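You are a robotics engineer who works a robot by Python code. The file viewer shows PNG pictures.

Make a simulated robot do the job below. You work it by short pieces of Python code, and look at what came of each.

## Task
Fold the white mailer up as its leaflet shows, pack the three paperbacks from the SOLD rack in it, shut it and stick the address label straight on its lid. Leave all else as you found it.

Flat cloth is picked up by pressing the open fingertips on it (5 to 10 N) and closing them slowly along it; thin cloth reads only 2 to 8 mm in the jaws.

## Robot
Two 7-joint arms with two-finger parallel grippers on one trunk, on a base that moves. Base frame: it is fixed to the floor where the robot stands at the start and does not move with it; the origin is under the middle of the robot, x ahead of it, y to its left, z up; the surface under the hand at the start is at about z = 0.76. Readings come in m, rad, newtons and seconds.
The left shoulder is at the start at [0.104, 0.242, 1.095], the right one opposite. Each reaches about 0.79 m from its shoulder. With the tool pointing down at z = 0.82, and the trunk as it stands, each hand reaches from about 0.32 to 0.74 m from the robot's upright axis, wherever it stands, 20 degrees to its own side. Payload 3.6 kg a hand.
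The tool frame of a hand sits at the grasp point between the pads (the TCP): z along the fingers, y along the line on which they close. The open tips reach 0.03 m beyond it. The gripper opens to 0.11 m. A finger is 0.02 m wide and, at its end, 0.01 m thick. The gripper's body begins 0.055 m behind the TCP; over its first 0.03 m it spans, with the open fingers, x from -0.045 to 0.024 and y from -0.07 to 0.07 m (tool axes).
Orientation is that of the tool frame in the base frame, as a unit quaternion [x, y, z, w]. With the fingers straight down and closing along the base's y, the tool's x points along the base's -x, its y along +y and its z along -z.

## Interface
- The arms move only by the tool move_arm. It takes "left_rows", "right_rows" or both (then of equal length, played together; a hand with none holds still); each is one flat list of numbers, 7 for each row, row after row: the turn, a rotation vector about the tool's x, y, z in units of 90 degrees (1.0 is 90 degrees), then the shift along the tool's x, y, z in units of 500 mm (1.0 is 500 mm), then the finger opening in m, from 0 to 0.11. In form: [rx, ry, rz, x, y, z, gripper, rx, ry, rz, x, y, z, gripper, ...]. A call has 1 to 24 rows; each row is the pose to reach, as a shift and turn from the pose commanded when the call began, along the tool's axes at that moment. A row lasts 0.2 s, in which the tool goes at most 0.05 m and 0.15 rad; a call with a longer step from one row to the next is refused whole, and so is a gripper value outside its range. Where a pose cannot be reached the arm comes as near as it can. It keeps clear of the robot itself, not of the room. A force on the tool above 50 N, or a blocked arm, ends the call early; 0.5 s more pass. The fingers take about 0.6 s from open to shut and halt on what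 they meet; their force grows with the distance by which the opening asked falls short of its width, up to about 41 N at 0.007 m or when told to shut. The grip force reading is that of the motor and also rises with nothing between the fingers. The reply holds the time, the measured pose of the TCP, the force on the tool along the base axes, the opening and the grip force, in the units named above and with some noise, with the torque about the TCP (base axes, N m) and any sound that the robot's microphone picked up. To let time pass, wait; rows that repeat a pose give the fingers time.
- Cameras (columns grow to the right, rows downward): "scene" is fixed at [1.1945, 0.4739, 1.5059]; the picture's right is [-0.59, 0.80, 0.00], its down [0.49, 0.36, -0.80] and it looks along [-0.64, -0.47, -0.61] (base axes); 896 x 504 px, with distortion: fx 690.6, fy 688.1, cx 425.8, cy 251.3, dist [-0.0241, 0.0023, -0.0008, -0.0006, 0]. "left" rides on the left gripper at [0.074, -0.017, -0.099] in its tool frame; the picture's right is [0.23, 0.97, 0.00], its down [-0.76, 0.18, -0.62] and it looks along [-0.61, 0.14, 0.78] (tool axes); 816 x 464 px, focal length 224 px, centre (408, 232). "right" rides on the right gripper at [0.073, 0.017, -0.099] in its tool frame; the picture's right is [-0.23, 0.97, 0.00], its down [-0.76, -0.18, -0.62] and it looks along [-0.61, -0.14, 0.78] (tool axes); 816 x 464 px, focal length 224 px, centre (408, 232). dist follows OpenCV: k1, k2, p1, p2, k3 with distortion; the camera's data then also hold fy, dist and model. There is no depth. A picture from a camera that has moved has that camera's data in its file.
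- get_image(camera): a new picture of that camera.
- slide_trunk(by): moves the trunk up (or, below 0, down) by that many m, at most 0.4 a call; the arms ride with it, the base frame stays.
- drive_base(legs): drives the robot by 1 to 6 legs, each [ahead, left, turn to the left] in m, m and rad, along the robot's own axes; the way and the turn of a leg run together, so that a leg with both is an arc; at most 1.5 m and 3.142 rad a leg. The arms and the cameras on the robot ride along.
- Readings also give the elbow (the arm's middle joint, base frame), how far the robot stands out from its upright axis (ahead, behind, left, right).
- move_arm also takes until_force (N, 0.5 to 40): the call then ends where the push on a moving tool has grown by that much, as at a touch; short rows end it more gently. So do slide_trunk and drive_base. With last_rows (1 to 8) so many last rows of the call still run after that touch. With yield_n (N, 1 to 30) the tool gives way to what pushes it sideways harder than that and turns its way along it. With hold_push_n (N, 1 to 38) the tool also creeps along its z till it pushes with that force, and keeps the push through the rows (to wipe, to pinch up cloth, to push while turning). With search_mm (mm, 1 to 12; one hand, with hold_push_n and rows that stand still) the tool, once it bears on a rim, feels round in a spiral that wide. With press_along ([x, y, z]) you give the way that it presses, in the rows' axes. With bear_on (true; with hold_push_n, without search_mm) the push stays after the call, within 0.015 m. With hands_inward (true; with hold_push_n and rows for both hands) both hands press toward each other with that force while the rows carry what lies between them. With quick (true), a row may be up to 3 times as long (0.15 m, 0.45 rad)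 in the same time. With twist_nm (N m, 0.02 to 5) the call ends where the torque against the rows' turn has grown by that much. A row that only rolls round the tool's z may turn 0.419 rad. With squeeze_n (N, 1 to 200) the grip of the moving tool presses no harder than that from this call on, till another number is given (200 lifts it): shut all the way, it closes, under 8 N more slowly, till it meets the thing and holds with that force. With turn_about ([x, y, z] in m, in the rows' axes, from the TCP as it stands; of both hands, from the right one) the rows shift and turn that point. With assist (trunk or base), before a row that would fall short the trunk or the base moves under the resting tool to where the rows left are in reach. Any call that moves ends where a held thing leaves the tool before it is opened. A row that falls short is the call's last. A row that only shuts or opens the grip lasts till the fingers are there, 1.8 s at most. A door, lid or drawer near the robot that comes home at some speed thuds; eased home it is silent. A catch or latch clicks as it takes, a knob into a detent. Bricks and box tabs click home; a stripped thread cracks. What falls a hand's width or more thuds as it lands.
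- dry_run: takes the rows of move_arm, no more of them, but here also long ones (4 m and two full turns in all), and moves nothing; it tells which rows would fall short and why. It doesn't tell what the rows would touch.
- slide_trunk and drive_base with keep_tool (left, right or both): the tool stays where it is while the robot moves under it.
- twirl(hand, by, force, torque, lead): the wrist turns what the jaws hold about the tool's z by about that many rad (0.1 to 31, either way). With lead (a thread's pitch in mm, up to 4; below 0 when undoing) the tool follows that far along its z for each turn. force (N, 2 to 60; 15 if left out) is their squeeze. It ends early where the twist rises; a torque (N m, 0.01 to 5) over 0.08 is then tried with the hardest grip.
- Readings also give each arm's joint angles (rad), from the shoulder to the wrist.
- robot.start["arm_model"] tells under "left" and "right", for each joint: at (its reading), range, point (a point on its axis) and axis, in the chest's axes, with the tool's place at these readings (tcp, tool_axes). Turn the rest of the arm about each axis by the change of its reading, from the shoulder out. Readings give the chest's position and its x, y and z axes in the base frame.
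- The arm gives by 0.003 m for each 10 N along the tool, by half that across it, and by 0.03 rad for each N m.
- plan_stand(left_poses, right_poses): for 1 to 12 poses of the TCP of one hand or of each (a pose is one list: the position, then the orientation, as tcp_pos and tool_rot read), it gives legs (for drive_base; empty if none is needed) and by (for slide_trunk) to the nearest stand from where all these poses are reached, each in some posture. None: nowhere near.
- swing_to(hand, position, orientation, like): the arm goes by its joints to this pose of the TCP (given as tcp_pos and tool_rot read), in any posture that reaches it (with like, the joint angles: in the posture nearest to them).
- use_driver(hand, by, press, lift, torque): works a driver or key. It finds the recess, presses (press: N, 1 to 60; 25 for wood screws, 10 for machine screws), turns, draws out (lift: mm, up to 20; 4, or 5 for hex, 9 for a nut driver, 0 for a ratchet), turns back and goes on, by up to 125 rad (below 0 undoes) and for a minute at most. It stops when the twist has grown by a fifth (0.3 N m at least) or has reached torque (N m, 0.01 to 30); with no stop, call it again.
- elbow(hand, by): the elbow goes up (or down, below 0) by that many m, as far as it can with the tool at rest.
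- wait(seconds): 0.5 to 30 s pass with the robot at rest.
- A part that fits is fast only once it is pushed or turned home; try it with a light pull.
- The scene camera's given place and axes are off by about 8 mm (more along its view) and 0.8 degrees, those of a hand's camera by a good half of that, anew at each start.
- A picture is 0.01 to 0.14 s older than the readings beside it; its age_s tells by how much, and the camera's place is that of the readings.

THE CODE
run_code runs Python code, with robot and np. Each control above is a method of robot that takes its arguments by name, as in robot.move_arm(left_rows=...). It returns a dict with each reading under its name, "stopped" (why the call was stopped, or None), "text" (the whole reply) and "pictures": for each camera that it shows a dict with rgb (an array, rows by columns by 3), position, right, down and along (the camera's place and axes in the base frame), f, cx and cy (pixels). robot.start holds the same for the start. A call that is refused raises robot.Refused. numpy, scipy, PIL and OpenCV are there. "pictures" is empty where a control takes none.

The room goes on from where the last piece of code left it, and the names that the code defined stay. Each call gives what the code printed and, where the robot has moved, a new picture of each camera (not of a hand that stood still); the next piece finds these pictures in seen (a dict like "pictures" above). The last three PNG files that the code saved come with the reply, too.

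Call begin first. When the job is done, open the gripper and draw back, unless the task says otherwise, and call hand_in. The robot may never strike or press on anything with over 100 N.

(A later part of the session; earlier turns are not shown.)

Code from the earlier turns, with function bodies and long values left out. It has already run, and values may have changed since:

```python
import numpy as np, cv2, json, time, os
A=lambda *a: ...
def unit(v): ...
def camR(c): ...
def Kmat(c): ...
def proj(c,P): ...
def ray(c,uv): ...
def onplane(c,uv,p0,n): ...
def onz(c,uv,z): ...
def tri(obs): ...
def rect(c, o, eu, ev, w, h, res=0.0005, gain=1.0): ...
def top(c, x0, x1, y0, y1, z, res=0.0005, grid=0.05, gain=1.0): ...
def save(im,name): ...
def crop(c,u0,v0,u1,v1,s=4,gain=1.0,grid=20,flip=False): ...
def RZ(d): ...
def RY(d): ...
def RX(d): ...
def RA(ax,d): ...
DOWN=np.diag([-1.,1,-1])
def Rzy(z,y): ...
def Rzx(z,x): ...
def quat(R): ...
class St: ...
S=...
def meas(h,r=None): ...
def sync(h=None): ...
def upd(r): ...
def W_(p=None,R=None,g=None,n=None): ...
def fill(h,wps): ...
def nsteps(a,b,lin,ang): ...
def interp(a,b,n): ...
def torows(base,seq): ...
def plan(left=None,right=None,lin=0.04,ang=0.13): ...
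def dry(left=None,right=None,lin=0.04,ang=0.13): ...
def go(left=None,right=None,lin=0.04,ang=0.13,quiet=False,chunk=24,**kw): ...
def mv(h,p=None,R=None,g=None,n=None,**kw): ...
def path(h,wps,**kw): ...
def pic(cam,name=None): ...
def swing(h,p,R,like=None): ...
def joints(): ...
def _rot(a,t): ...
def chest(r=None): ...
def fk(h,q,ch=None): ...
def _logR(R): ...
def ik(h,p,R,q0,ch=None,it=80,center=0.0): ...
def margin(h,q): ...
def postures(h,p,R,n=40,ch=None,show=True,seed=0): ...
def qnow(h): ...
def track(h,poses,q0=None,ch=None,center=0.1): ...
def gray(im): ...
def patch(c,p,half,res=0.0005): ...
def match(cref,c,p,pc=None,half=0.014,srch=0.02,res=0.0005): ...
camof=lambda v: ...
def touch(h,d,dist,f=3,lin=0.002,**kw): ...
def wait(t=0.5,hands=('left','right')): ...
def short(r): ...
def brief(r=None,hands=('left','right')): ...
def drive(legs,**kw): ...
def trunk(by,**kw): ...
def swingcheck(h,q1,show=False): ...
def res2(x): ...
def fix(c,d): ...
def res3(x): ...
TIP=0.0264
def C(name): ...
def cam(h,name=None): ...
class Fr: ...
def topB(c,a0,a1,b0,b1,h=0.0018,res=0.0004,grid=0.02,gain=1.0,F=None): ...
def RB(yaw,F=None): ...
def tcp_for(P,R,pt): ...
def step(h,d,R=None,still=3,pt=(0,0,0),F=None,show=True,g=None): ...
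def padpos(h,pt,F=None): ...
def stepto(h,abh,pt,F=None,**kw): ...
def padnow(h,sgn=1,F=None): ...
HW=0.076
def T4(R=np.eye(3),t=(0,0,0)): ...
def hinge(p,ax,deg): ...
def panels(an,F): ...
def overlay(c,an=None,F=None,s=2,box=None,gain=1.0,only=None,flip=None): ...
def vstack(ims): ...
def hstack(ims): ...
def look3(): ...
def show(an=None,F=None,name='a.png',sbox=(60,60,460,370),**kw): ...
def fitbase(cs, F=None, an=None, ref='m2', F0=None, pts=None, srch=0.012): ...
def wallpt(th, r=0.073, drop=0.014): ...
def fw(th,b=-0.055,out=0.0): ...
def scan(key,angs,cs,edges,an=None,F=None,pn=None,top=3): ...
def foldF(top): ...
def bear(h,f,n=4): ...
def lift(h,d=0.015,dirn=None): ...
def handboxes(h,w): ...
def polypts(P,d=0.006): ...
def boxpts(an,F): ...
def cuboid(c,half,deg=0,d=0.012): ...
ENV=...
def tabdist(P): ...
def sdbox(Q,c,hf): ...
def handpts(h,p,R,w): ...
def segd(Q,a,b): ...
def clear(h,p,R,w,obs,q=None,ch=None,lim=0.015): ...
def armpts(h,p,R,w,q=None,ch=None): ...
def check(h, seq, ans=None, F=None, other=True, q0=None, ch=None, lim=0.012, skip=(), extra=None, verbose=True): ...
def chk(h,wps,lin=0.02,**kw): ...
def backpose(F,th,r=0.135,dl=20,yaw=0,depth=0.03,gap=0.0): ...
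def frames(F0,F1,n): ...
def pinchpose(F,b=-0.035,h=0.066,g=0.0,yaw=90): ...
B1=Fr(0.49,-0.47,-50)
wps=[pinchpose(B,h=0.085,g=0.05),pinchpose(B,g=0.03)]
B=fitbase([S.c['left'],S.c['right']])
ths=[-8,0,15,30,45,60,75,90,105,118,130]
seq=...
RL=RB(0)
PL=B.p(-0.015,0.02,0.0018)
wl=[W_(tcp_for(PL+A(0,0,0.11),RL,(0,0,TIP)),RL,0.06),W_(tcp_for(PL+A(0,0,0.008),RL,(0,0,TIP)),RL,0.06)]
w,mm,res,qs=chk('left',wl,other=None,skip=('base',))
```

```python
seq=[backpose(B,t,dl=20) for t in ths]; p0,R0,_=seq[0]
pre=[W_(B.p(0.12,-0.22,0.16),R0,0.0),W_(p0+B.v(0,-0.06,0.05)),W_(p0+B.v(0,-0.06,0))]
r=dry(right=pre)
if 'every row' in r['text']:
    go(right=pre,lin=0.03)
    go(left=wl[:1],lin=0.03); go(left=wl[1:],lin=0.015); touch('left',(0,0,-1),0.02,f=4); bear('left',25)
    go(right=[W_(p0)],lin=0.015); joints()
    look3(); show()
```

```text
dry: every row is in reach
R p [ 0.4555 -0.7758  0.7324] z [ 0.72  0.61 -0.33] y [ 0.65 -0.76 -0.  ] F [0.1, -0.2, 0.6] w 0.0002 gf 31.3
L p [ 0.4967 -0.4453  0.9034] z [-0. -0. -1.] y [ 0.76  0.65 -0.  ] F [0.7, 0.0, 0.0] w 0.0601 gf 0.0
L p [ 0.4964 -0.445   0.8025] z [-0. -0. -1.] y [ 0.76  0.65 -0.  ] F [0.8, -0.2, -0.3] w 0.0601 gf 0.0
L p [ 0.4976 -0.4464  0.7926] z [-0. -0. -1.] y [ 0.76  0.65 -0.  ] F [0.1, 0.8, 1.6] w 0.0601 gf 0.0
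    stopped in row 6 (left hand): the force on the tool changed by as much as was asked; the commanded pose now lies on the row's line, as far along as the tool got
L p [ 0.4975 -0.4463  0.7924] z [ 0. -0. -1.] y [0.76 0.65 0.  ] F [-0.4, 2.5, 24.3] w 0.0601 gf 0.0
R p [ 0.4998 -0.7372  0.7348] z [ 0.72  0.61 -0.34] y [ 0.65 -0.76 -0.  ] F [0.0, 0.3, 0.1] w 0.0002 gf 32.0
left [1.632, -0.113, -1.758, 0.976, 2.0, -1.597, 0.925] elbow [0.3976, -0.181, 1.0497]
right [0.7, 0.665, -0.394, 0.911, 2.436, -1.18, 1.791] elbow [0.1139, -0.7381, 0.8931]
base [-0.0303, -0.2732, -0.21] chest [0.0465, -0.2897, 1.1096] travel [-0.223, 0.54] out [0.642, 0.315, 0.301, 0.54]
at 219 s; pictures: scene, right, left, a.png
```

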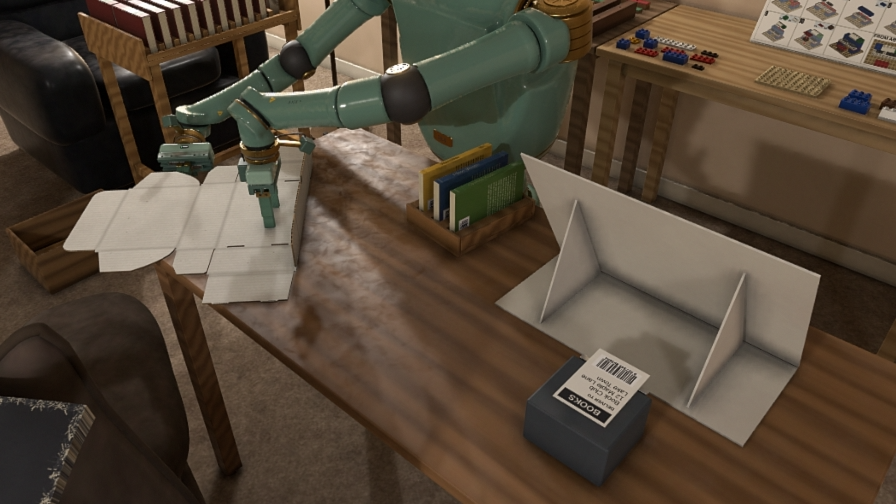

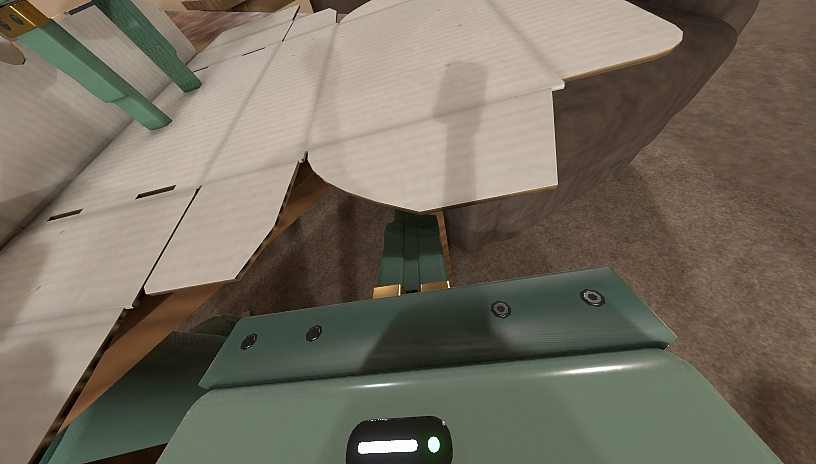

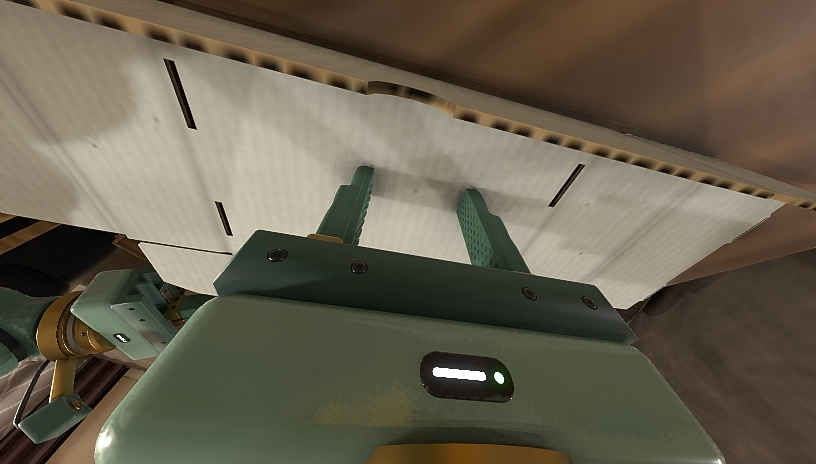

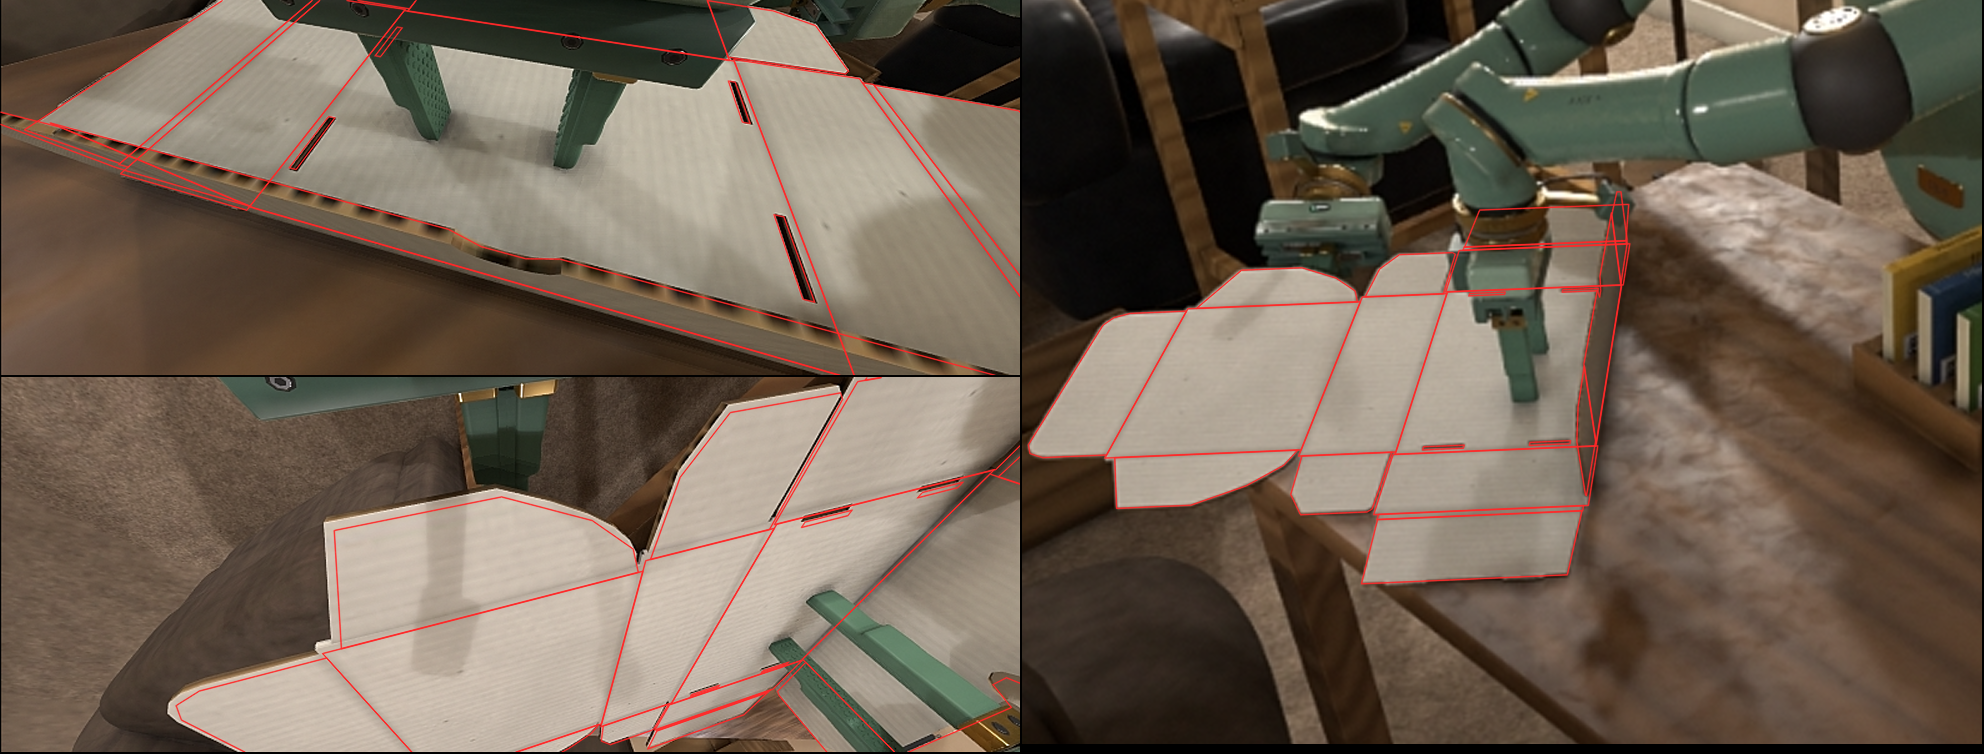

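```python
def bw(th,**kw): return W_(*backpose(B,th,**kw))
def Fm(h): return (np.array(S.r.get(h+'_mean force',S.r[h+'_force']))@B.R).round(1)
for ths_ in ((0,5,10),(15,20,25,30)):
    go(right=[bw(t) for t in ths_]+[W_(n=4)],lin=0.008,quiet=True); print(ths_[-1],Fm('right'),Fm('left'))
look3(); S.an['K']=30
cs=[S.c['left'],S.c['right'],S.c['scene']]
scan('K',np.arange(0,60,0.5),cs,[('eKL',2),('eKL',3),('eKR',2),('eKR',3),('eKR',4)])
show()
```

```text
10 [-1.3 -0.5 -1.8] [-1.7  1.5 25.6]
30 [-0.5 -0.6 -3.2] [-2.2  1.1 25.7]
   K cam 0 [(19.5, 139), (0.0, 49), (59.0, 16)]
   K cam 1 [(17.0, 242), (57.5, 121), (47.0, 118)]
   K cam 2 [(19.0, 296)]
at 224 s; pictures: scene, right, a.png
```

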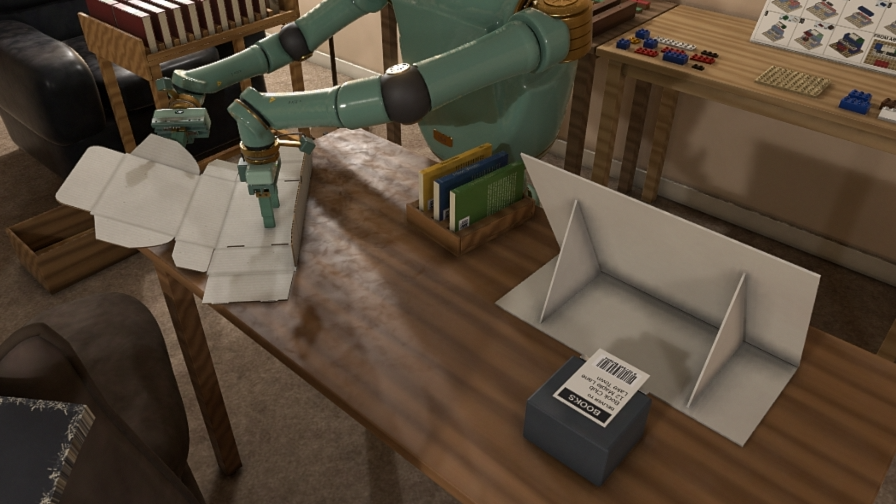

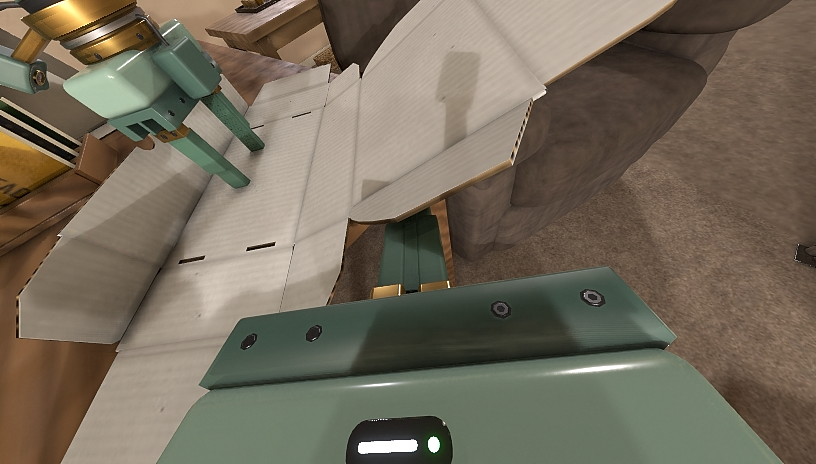

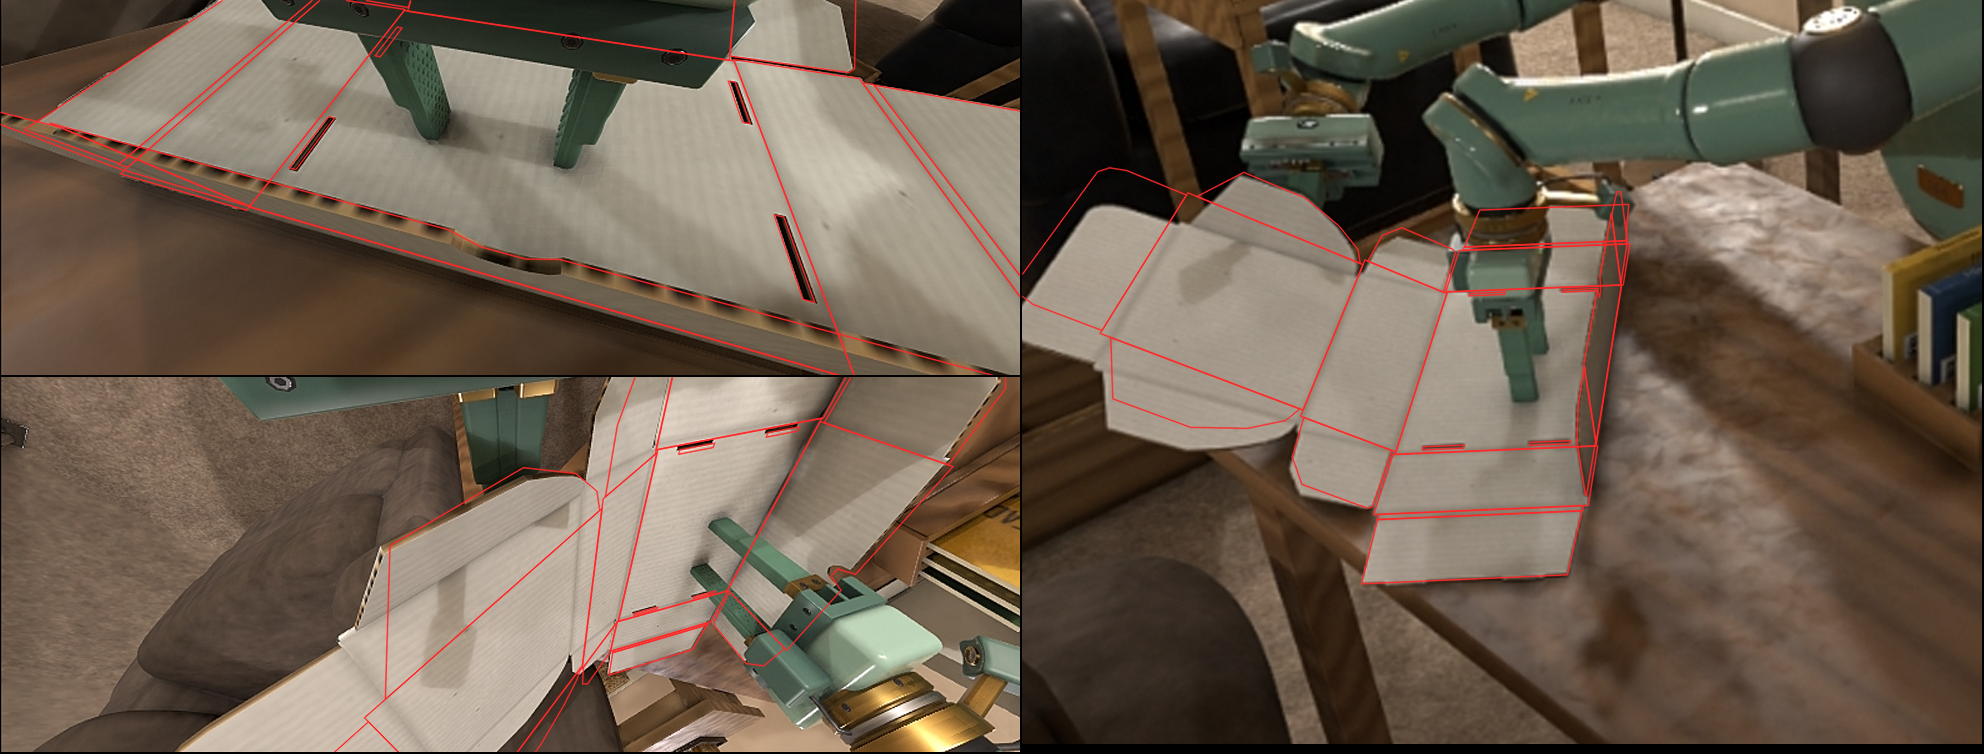

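```python
kw=dict(dl=6,depth=0.07,r=0.125)
ths=[-4,0,15,30,45,60,75,90,105,118,130]
seq=[backpose(B,t,**kw) for t in ths]
wps=[bw(15),bw(0),bw(-6),bw(-6,dl=6,depth=0.03,r=0.125),bw(-5,**kw)]
w,mm,res,qs=chk('right',wps,ans=dict(S.an,K=0),skip=('dR',))
check('right',seq,[dict(S.an,K=max(t,0)) for t in ths],other=None,q0=qs[-1],skip=('dR','lid'))
go(right=wps[:3],lin=0.015)
look3(); cs=[S.c['left'],S.c['right'],S.c['scene']]
scan('K',np.arange(0,60,0.5),cs,[('eKL',2),('eKL',3),('eKR',2),('eKR',3),('eKR',4)])
S.an['K']=5; show()
```

```text
right ik 0.000 margin 0.55 | rail/eKR -3@8, body/eKR 10@8
right ik 0.000 margin 0.45 | rail/eKR -3@0, body/eKR 11@0, upper/table 16@5, fore/table 21@5
R p [ 0.5018 -0.7367  0.7396] z [ 0.72  0.61 -0.33] y [ 0.65 -0.76 -0.  ] F [-1.1, 0.0, 0.1] w 0.0002 gf 32.0
   K cam 0 [(0.5, 181), (44.0, 40), (13.5, 39)]
   K cam 1 [(25.5, 134), (0.0, 120), (32.5, 107)]
   K cam 2 [(2.0, 298), (38.0, 109), (59.5, 49)]
at 226 s; pictures: scene, right, a.png
```

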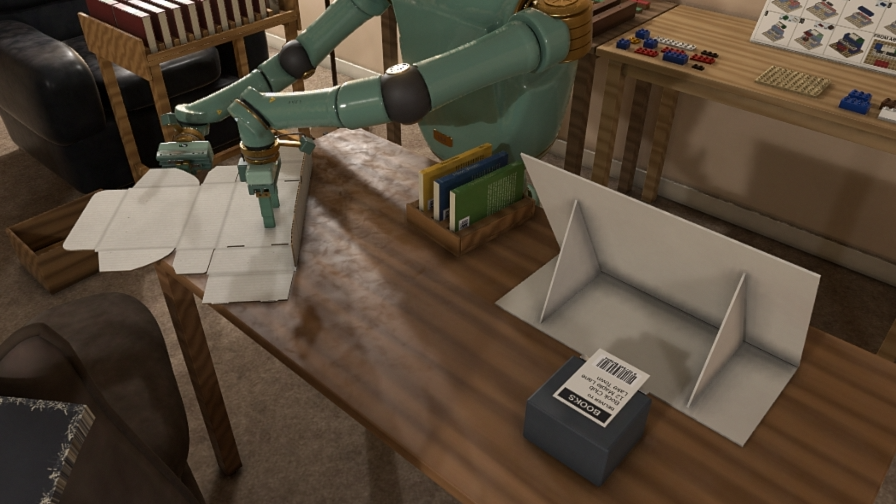

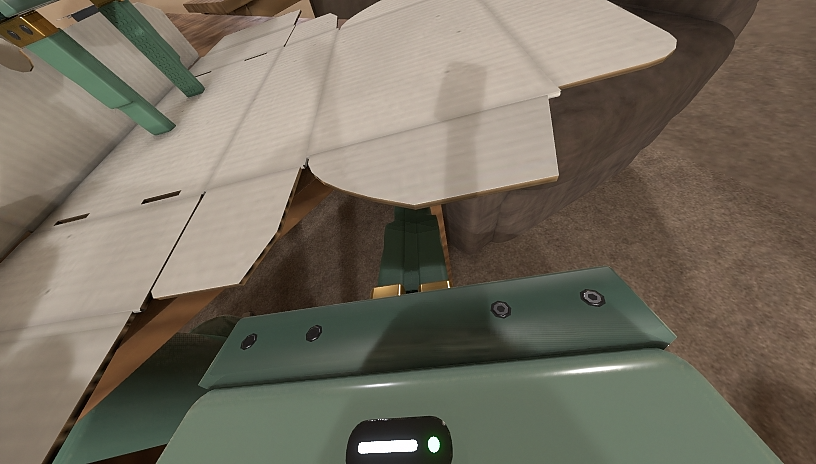

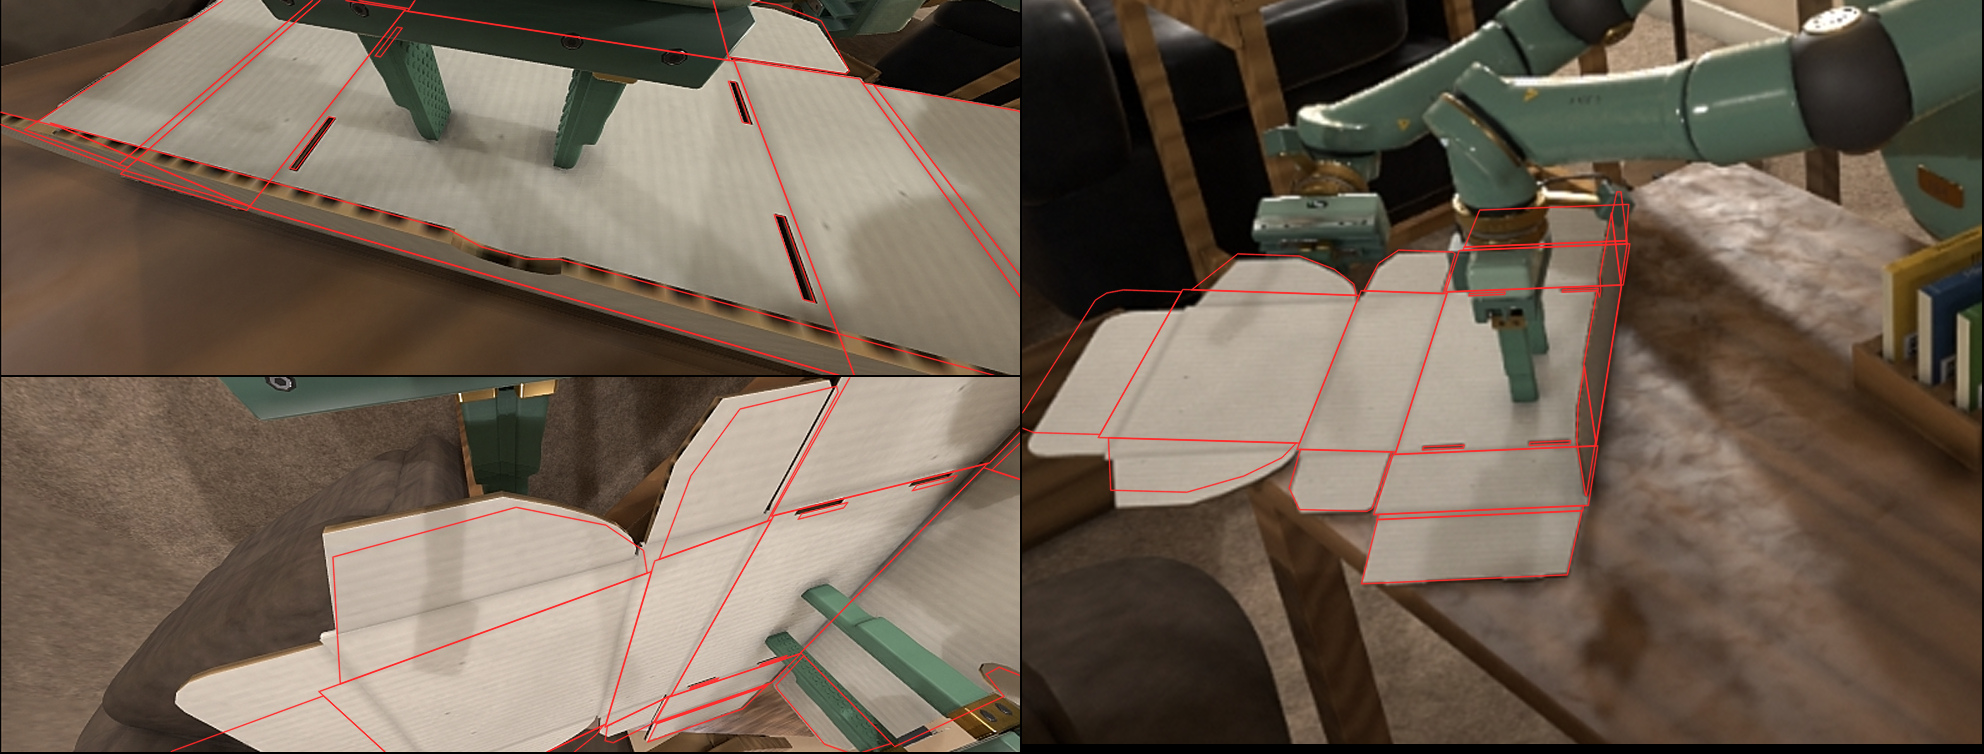

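```python
kw=dict(dl=6,depth=0.068,r=0.142)
seq=[backpose(B,t,**kw) for t in ths]
wps=[bw(-6,dl=6,depth=0.03,r=0.142),bw(-5,**kw)]
w,mm,res,qs=chk('right',wps,ans=dict(S.an,K=0),skip=('dR',))
check('right',seq,[dict(S.an,K=max(t,0)) for t in ths],other=None,q0=qs[-1],skip=('dR','lid'))
go(right=wps,lin=0.015)
for ths_ in ((0,5,10),(15,20,25,30),(35,40,45)):
    go(right=[bw(t,**kw) for t in ths_]+[W_(n=4)],lin=0.008,quiet=True); print(ths_[-1],Fm('right'),Fm('left'))
    if S.bad: break
def meaK(lo=0,hi=150):
    look3(); cs=[S.c['left'],S.c['right'],S.c['scene']]
    o=scan('K',np.arange(lo,hi,0.5),cs,[('eKL',2),('eKL',3),('eKL',4),('eKR',2),('eKR',3),('eKR',4)])
    S.an['K']=float(np.arange(lo,hi,0.5)[o.sum(1).argmax()])
    an_=np.arange(-20,40,0.5); o=scan('lid',an_,cs,[('tuck',0),('tuck',3),('tuck',6),('dL',3),('dL',4)]); S.an['lid']=float(an_[o.sum(1).argmax()])
    an_=np.arange(-20,60,1.); o=scan('dR',an_,cs,[('dR',2),('dR',3),('dR',4)]); S.an['dR']=float(an_[o.sum(1).argmax()])
    print({k:S.an[k] for k in ('K','lid','dR')})
meaK(20,60); show(sbox=(40,20,440,330)); joints()
```

```text
right ik 0.000 margin 0.42 | rail/eKR 10@3
right ik 0.000 margin 0.38 | rail/eKR 11@0, upper/table 21@5
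R p [ 0.5347 -0.7191  0.7361] z [ 0.76  0.64 -0.1 ] y [ 0.64 -0.77  0.  ] F [-0.2, -0.2, -0.1] w 0.0002 gf 31.4
10 [-0.2  0.4 -1.3] [-1.4  1.3 25.6]
30 [ 0.6 -0.3 -2.7] [-2.2  1.4 25.7]
45 [ 0.7 -0.8 -2.4] [-1.7  1.4 26.2]
   K cam 0 [(41.5, 120), (30.5, 38), (49.0, 33)]
   K cam 1 [(38.5, 178), (35.5, 161), (59.5, 106)]
   K cam 2 [(41.0, 317)]
   lid cam 0 [(25.5, 19), (22.0, 17), (29.0, 15)]
   lid cam 1 [(7.0, 168), (-16.5, 41), (27.5, 40)]
   lid cam 2 [(8.0, 297), (-14.0, 45), (39.0, 38)]
   dR cam 0 [(16.0, 55), (4.0, 49), (45.0, 40)]
   dR cam 1 [(10.0, 90), (-5.0, 39), (41.0, 31)]
   dR cam 2 [(17.0, 156), (58.0, 102), (41.0, 101)]
{'K': 40.5, 'lid': 7.5, 'dR': 10.0}
left [1.63, -0.113, -1.758, 0.972, 1.998, -1.595, 0.922] elbow [0.3992, -0.1825, 1.0493]
right [0.59, 0.604, -0.12, 1.288, 2.33, -1.157, 2.033] elbow [0.0978, -0.7258, 0.8743]
base [-0.0303, -0.2732, -0.21] chest [0.0465, -0.2909, 1.1108] travel [-0.223, 0.54] out [0.648, 0.315, 0.301, 0.507]
at 235 s; pictures: scene, right, a.png
```

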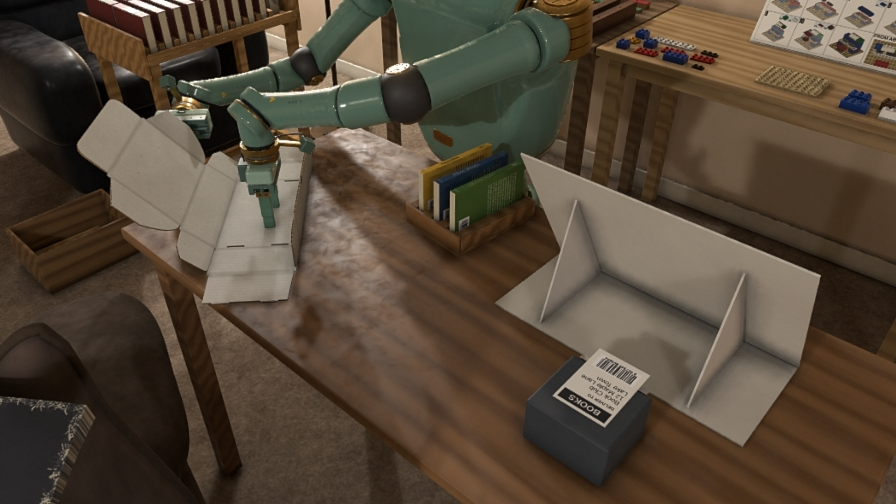

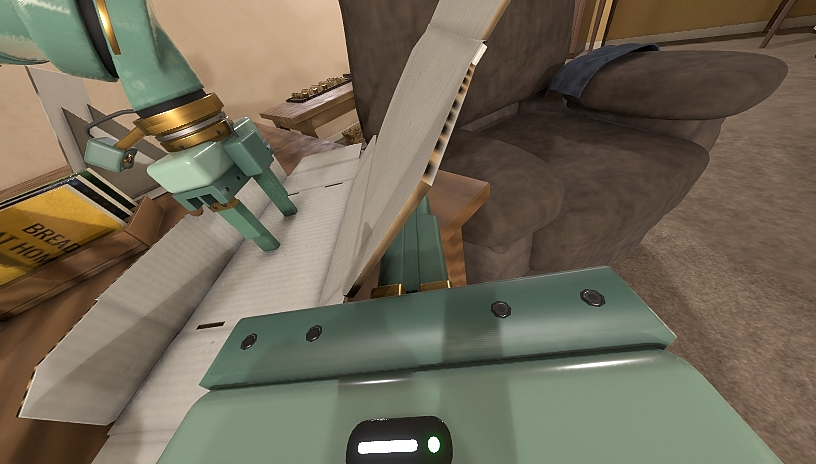

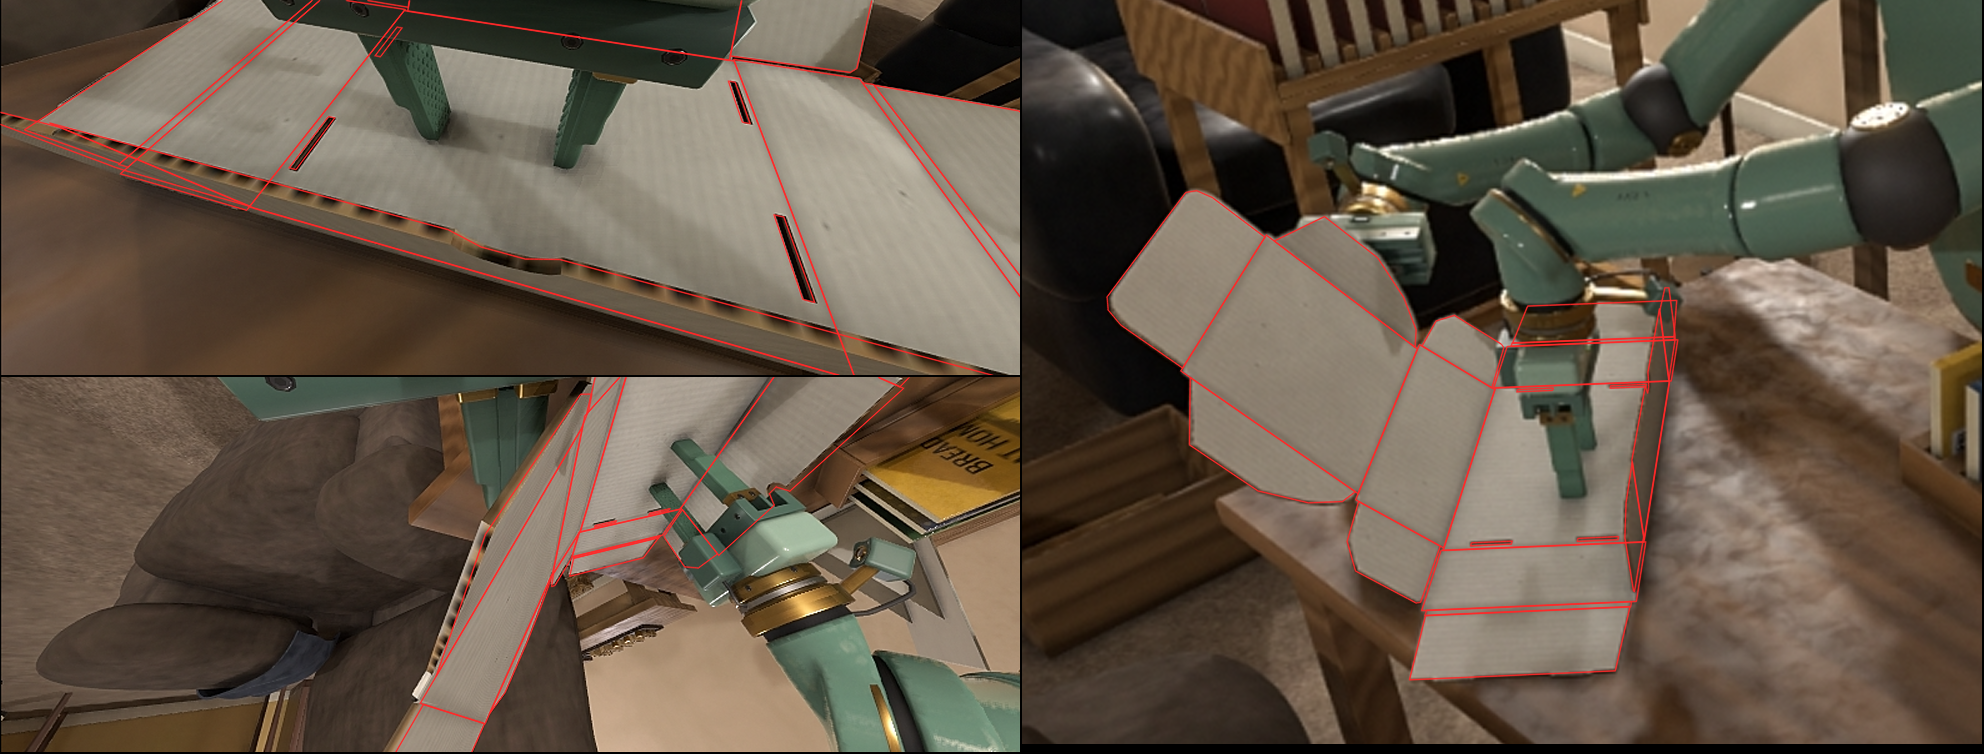

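```python
def armcheck(hs=('left','right'),lim=0.03,skip=()):
    for h in hs:
        p,R=meas(h); obs=dict(ENV); obs.update(boxpts(S.an,B)); o='left' if h=='right' else 'right'; obs['other']=armpts(o,*meas(o),S.r[o+'_grip_width'],qnow(o))
        d=clear(h,p,R,S.r[h+'_grip_width'],obs,qnow(h),lim=lim)
        print(' ',h,qnow(h).round(2),', '.join('%s/%s %.0f'%(k[0],k[1],v*1000) for k,v in sorted(d.items(),key=lambda t:t[1]) if k[1] not in skip and not k[0].startswith('tip'))[:300])
for ths_ in ((50,55,60),(65,70,75,80)):
    go(right=[bw(t,**kw) for t in ths_]+[W_(n=4)],lin=0.008,quiet=True); print(ths_[-1],Fm('right'),Fm('left'))
    if S.bad: break
meaK(55,95); armcheck()
go(right=[bw(t,**kw) for t in (70,60,50,40,30)]+[W_(n=3)],lin=0.015)
meaK(20,70); show(sbox=(40,20,440,330)); armcheck()
```

```text
60 [ 1.9 -0.7 -0.6] [-2.1  1.4 26.1]
80 [ 1.4  0.2 -0.6] [-1.7  1.3 25.5]
   K cam 0 [(77.0, 59), (81.5, 59), (60.0, 33)]
   K cam 1 [(71.5, 167), (59.0, 60), (94.5, 15)]
   K cam 2 [(76.0, 264), (73.5, 238), (94.5, 149)]
   lid cam 0 [(21.0, 26), (-18.0, 15), (10.0, 9)]
   lid cam 1 [(10.5, 181), (6.5, 47), (23.0, 44)]
   lid cam 2 [(11.5, 218), (-16.0, 71), (28.5, 68)]
   dR cam 0 [(59.0, 9), (25.0, 9), (35.0, 6)]
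   dR cam 1 [(16.0, 85), (38.0, 40), (57.0, 40)]
   dR cam 2 [(15.0, 129), (-19.0, 71), (52.0, 66)]
{'K': 73.0, 'lid': 11.0, 'dR': 16.0}
  left [ 1.63 -0.11 -1.76  0.97  2.   -1.6   0.92] fin-/base 27, fin+/base 27, fin-/table 28, fin+/table 28
  right [ 0.38  0.72 -0.11  1.75  2.17 -0.9   2.23] fin-/dR -1, rail/dR 11, fin+/dR 15, fin-/lid 19, motor/dR 21, fin+/lid 22
R p [ 0.5266 -0.7129  0.8193] z [ 0.76  0.64 -0.1 ] y [ 0.64 -0.76 -0.  ] F [-0.9, -1.1, 0.8] w 0.0002 gf 31.2
   K cam 0 [(40.0, 130), (57.5, 40), (55.5, 40)]
   K cam 1 [(37.5, 224), (48.0, 156), (69.5, 82)]
   K cam 2 [(39.0, 326), (43.0, 319)]
   lid cam 0 [(-20.0, 16), (28.5, 15), (39.0, 12)]
   lid cam 1 [(1.5, 156), (-12.5, 58), (-18.0, 48)]
   lid cam 2 [(1.5, 297), (31.5, 43), (-10.0, 43)]
   dR cam 0 [(19.0, 44), (7.0, 42), (13.0, 41)]
   dR cam 1 [(4.0, 94), (-7.0, 25), (22.0, 25)]
   dR cam 2 [(11.0, 169), (28.0, 108), (52.0, 96)]
{'K': 38.0, 'lid': 1.5, 'dR': 6.0}
  left [ 1.63 -0.11 -1.76  0.97  2.   -1.6   0.92] fin-/base 27, fin+/base 27, fin-/table 28, fin+/table 28
  right [ 0.67  0.56 -0.13  1.07  2.39 -1.25  1.92] rail/dR 13, rail/eKR 16, fin-/dR 23, body/eKR 28, body/dR 28, fin-/lid 29
at 242 s; pictures: scene, right, a.png
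```

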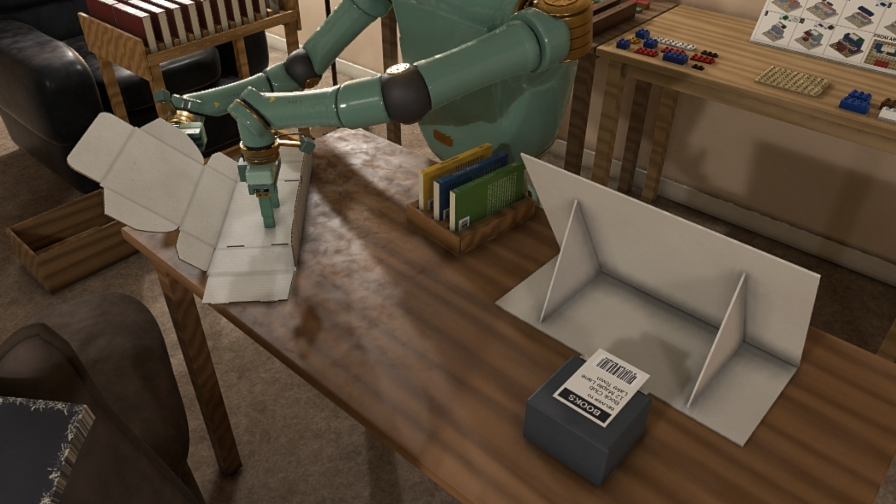

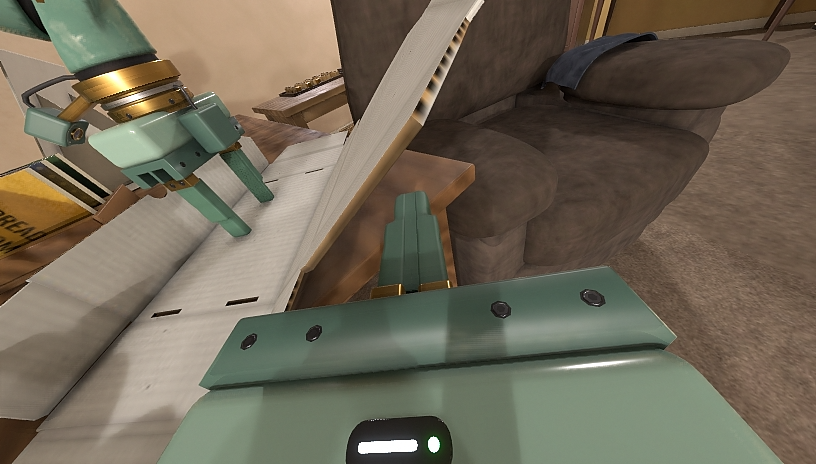

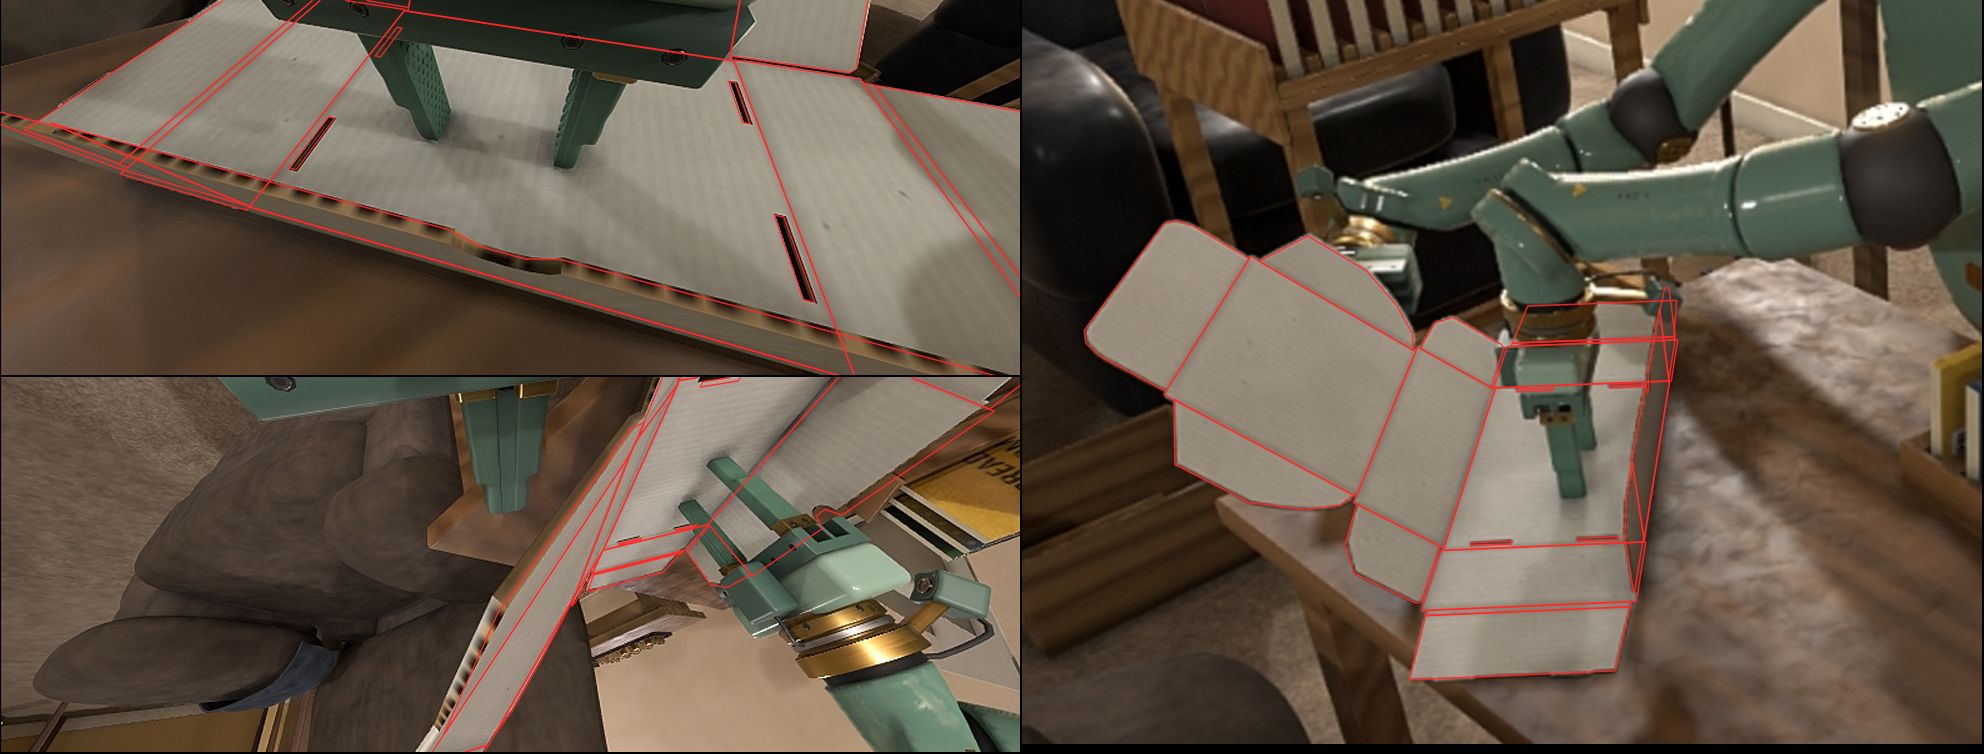

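```python
S.an.update(K=38.5,lid=1.5,dR=9)
sweep=[dict(S.an,K=k,lid=12) for k in (60,90,110,125,135)]
def holdpose(a,b,yaw,tiltax,tilt,g,F=None,h=0.0018):
    F=F or B
    R=RA(F.v(*tiltax),tilt)@RB(yaw,F)
    low=min((R@A(sx*0.01,sy*(g/2+0.008),0))[2] for sx in(1,-1) for sy in(1,-1))
    return F.p(a,b,h-low)-R[:,2]*TIP,R,g
for a,b,yaw,g in [(0,0.24,-90,0.0),(-0.02,0.245,-90,0.0),(0,0.225,0,0.06),(0,0.24,0,0.03),(-0.02,0.24,-45,0.0),(0.0,0.22,-90,0.0)]:
    for tilt in (-15,-30):
        ps=holdpose(a,b,yaw,(0,1),tilt,g)
        seq=plan(left=[W_(ps[0]+A(0,0,.1),ps[1],g),W_(*ps)])['left']; w,mm,qs=track('left',seq)
        print(a,b,yaw,g,tilt,'elb',fk('left',qs[-1])[2][3].round(2),end=' ')
        check('left',[ps]*len(sweep),sweep,other=None,q0=qs[-1],skip=('table','iL','oL','sL'),lim=0.02)
```

```text
0 0.24 -90 0.0 -15 elb [ 0.41 -0.1   1.  ] left ik 0.000 margin 0.54 | 
0 0.24 -90 0.0 -30 elb [ 0.4  -0.03  0.97] left ik 0.000 margin 0.75 | motor/eFL 19@0, upper/leaf 26@0
-0.02 0.245 -90 0.0 -15 elb [ 0.41 -0.07  1.  ] left ik 0.000 margin 0.64 | 
-0.02 0.245 -90 0.0 -30 elb [ 0.39 -0.01  0.97] left ik 0.000 margin 0.82 | upper/leaf 3@0, fore/leaf 8@0, motor/eFL 14@0
0 0.225 0 0.06 -15 elb [ 0.41 -0.09  1.  ] left ik 0.000 margin 0.56 | body/dL -14@3, rail/dL -11@4, fin-/dL 9@4, wrist/dL 12@2, fore/dL 25@2
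0 0.225 0 0.06 -30 elb [ 0.4  -0.03  0.98] left ik 0.000 margin 0.76 | body/dL -14@4, rail/dL -10@4, fin-/dL 8@4, body/eFL 10@0, rail/eFL 11@0, wrist/dL 12@3, upper/leaf 22@0, fore/leaf 27@0
0 0.24 0 0.03 -15 elb [ 0.41 -0.1   1.01] left ik 0.000 margin 0.55 | rail/dL -3@4, body/dL 1@4
0 0.24 0 0.03 -30 elb [ 0.4  -0.03  0.98] left ik 0.000 margin 0.76 | rail/dL -3@4, body/dL 1@4, rail/eFL 12@0, body/eFL 13@0, upper/leaf 24@0, fore/leaf 29@0
-0.02 0.24 -45 0.0 -15 elb [ 0.41 -0.07  1.  ] left ik 0.000 margin 0.65 | body/dL -1@4, rail/eFL 10@0, wrist/dL 11@3, rail/dL 16@4, motor/dL 20@3
-0.02 0.24 -45 0.0 -30 elb [ 0.39 -0.01  0.98] left ik 0.000 margin 0.83 | upper/leaf 1@0, fore/leaf 6@0, rail/eFL 8@0, wrist/dL 18@4, motor/dL 20@4, body/dL 20@4
0.0 0.22 -90 0.0 -15 elb [ 0.41 -0.09  1.  ] left ik 0.000 margin 0.56 | motor/dL 2@4, wrist/dL 7@2, rail/eFL 13@0, body/dL 15@2, fore/dL 22@2
0.0 0.22 -90 0.0 -30 elb [ 0.4  -0.03  0.97] left ik 0.000 margin 0.76 | motor/dL 2@4, rail/eFL 6@0, wrist/dL 7@3, motor/eFL 14@0, body/dL 15@4, body/eFL 18@0, upper/leaf 25@0, fore/leaf 30@0
at 242 s; pictures: none, as the robot has not moved
```

```python
for a,b,g in [(-0.025,0.238,0.06),(-0.015,0.238,0.075),(0,0.238,0.09)]:
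    ps=holdpose(a,b,-90,(0,1),0,g)
    seq=plan(left=[W_(ps[0]+A(0,0,.1),ps[1],g),W_(*ps)])['left']; w,mm,qs=track('left',seq)
    print(a,b,g,qs[-1].round(2),'elb',fk('left',qs[-1])[2][3].round(2),end=' ')
    check('left',[ps]*len(sweep),sweep,other=None,q0=qs[-1],skip=('table','iL','oL','sL'),lim=0.02)
ths=[30,45,60,75,90,105,118,130,136]
def backpose2(F,th,r=0.125,dl=10,yaw=18,btip=-0.098):
    t=np.radians(th); rad=A(np.cos(t),0,np.sin(t)); nb=A(np.sin(t),0,-np.cos(t))
    z=RZ(yaw)@A(0,np.cos(np.radians(dl)),-np.sin(np.radians(dl))); R=Rzx(z,A(0,0,1))
    ext=0.01*(abs(R[:,0]@nb)+abs(R[:,1]@nb))
    tip=A(HW,btip,0.0009)+rad*r+nb*(ext+0.001); Rw=F.R@R
    return F.p(*tip)-Rw[:,2]*TIP,Rw,0.0
for yaw in (15,25):
    seq=[backpose2(B,t,yaw=yaw,dl=np.interp(t,[45,90,130],[0,8,20])) for t in ths]
    w,mm,res,qs=check('right',seq,[dict(S.an,K=max(t,38)-(4 if t>60 else 0),lid=10 if t>60 else 1) for t in ths],other=None,skip=('lid',),lim=0.02)
    print(np.round(qs,2)[[0,4,-1]],[fk('right',q)[2][3].round(2) for q in qs[::4]])
```

```text
-0.025 0.238 0.06 [ 1.55 -0.12 -1.17  0.19  1.61 -1.68 -1.42] elb [ 0.4  -0.18  1.04] left ik 0.002 margin 0.16 | motor/dL 20@4, fore/dL 26@2
-0.015 0.238 0.075 [ 1.55 -0.12 -1.18  0.19  1.62 -1.67 -1.42] elb [ 0.39 -0.18  1.04] left ik 0.010 margin 0.16 | fore/dL 23@2
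0 0.238 0.09 [ 1.59 -0.21 -0.55  0.05  0.95 -1.6  -1.52] elb [ 0.39 -0.2   1.07] left ik 0.032 margin 0.02 | motor/dL 20@2, fore/dL 30@2
right ik 0.000 margin 0.39 | tip-/dR 3@4, fin-/dR 4@2, tip+/dR 10@8, rail/dR 12@2, fin+/dR 16@1
[[ 0.95  0.41  0.04  0.54  2.47 -1.89  1.93]
 [ 0.49  0.52  0.04  1.63  2.24 -1.48  2.4 ]
 [ 0.33  0.83 -0.27  2.02  1.99 -1.    2.49]] [array([ 0.2 , -0.7 ,  0.91]), array([ 0.08, -0.7 ,  0.85]), array([ 0.02, -0.76,  0.9 ])]
right ik 0.023 margin 0.32 | tip-/dR 3@6, fin-/dR 8@1, tip+/dR 10@8, rail/dR 18@1, fin+/dR 18@1
[[ 1.13  0.29  0.81  0.35  1.83 -2.35  2.1 ]
 [ 0.62  0.43  0.08  1.45  2.38 -1.85  2.48]
 [ 0.43  0.76 -0.26  1.88  2.19 -1.29  2.43]] [array([ 0.23, -0.69,  0.94]), array([ 0.12, -0.69,  0.86]), array([ 0.05, -0.75,  0.89])]
at 242 s; pictures: none, as the robot has not moved
```

```python
mv('right',S.cmd['right'][0]+B.v(0,-0.05,0),lin=0.02)
p,R=S.cmd['left']; go(left=[W_(p+A(0,0,0.005)),W_(n=2)],quiet=True); print(Fm('left'))
d=A(-0.04,0.022,0)
go(left=[W_(S.cmd['left'][0]+d),W_(n=2)],lin=0.006); 
B=Fr(B.o[0]+d[0],B.o[1]+d[1],B.deg)
lift('left',0.03)
mv('left',S.cmd['left'][0]+A(0,0,0.075),lin=0.02)
look3(); B=fitbase([S.c['left']])
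ps=holdpose(-0.012,0.238,-90,(0,1),0,0.075)
wl=[W_(B.p(-0.04,0.20,0.14),RB(-90),0.075),W_(ps[0]+A(0,0,.09),ps[1],0.075),W_(ps[0]+A(0,0,.008))]
w,mm,res,qs=chk('left',wl,skip=('table','iL','oL','sL')); print(qs[-1].round(2))
check('left',[ps]*len(sweep),sweep,other=None,q0=qs[-1],skip=('table','iL','oL','sL'),lim=0.02)
dry(left=wl); show(sbox=(40,20,440,330))
```

```text
R p [ 0.4902 -0.7441  0.8191] z [ 0.76  0.64 -0.1 ] y [ 0.64 -0.77 -0.  ] F [-0.2, 0.5, 0.1] w 0.0002 gf 31.8
[-0.2  0.4 12.1]
L p [ 0.4578 -0.4258  0.7936] z [ 0. -0. -1.] y [ 0.76  0.65 -0.  ] F [4.7, -4.5, 17.6] w 0.0601 gf 0.0
L p [ 0.4563 -0.4252  0.8967] z [ 0.  0. -1.] y [0.76 0.65 0.  ] F [0.9, -0.7, 0.2] w 0.0601 gf 0.0
  slot (-0.04, 0.1137) [12.   6.4] 0.81
too few
left ik 0.000 margin 0.48 | 
[ 1.48  0.19 -1.3   0.87  1.78 -1.84 -1.01]
left ik 0.000 margin 0.58 | fore/dL 25@2
dry: every row is in reach
at 248 s; pictures: scene, right, left, a.png
```

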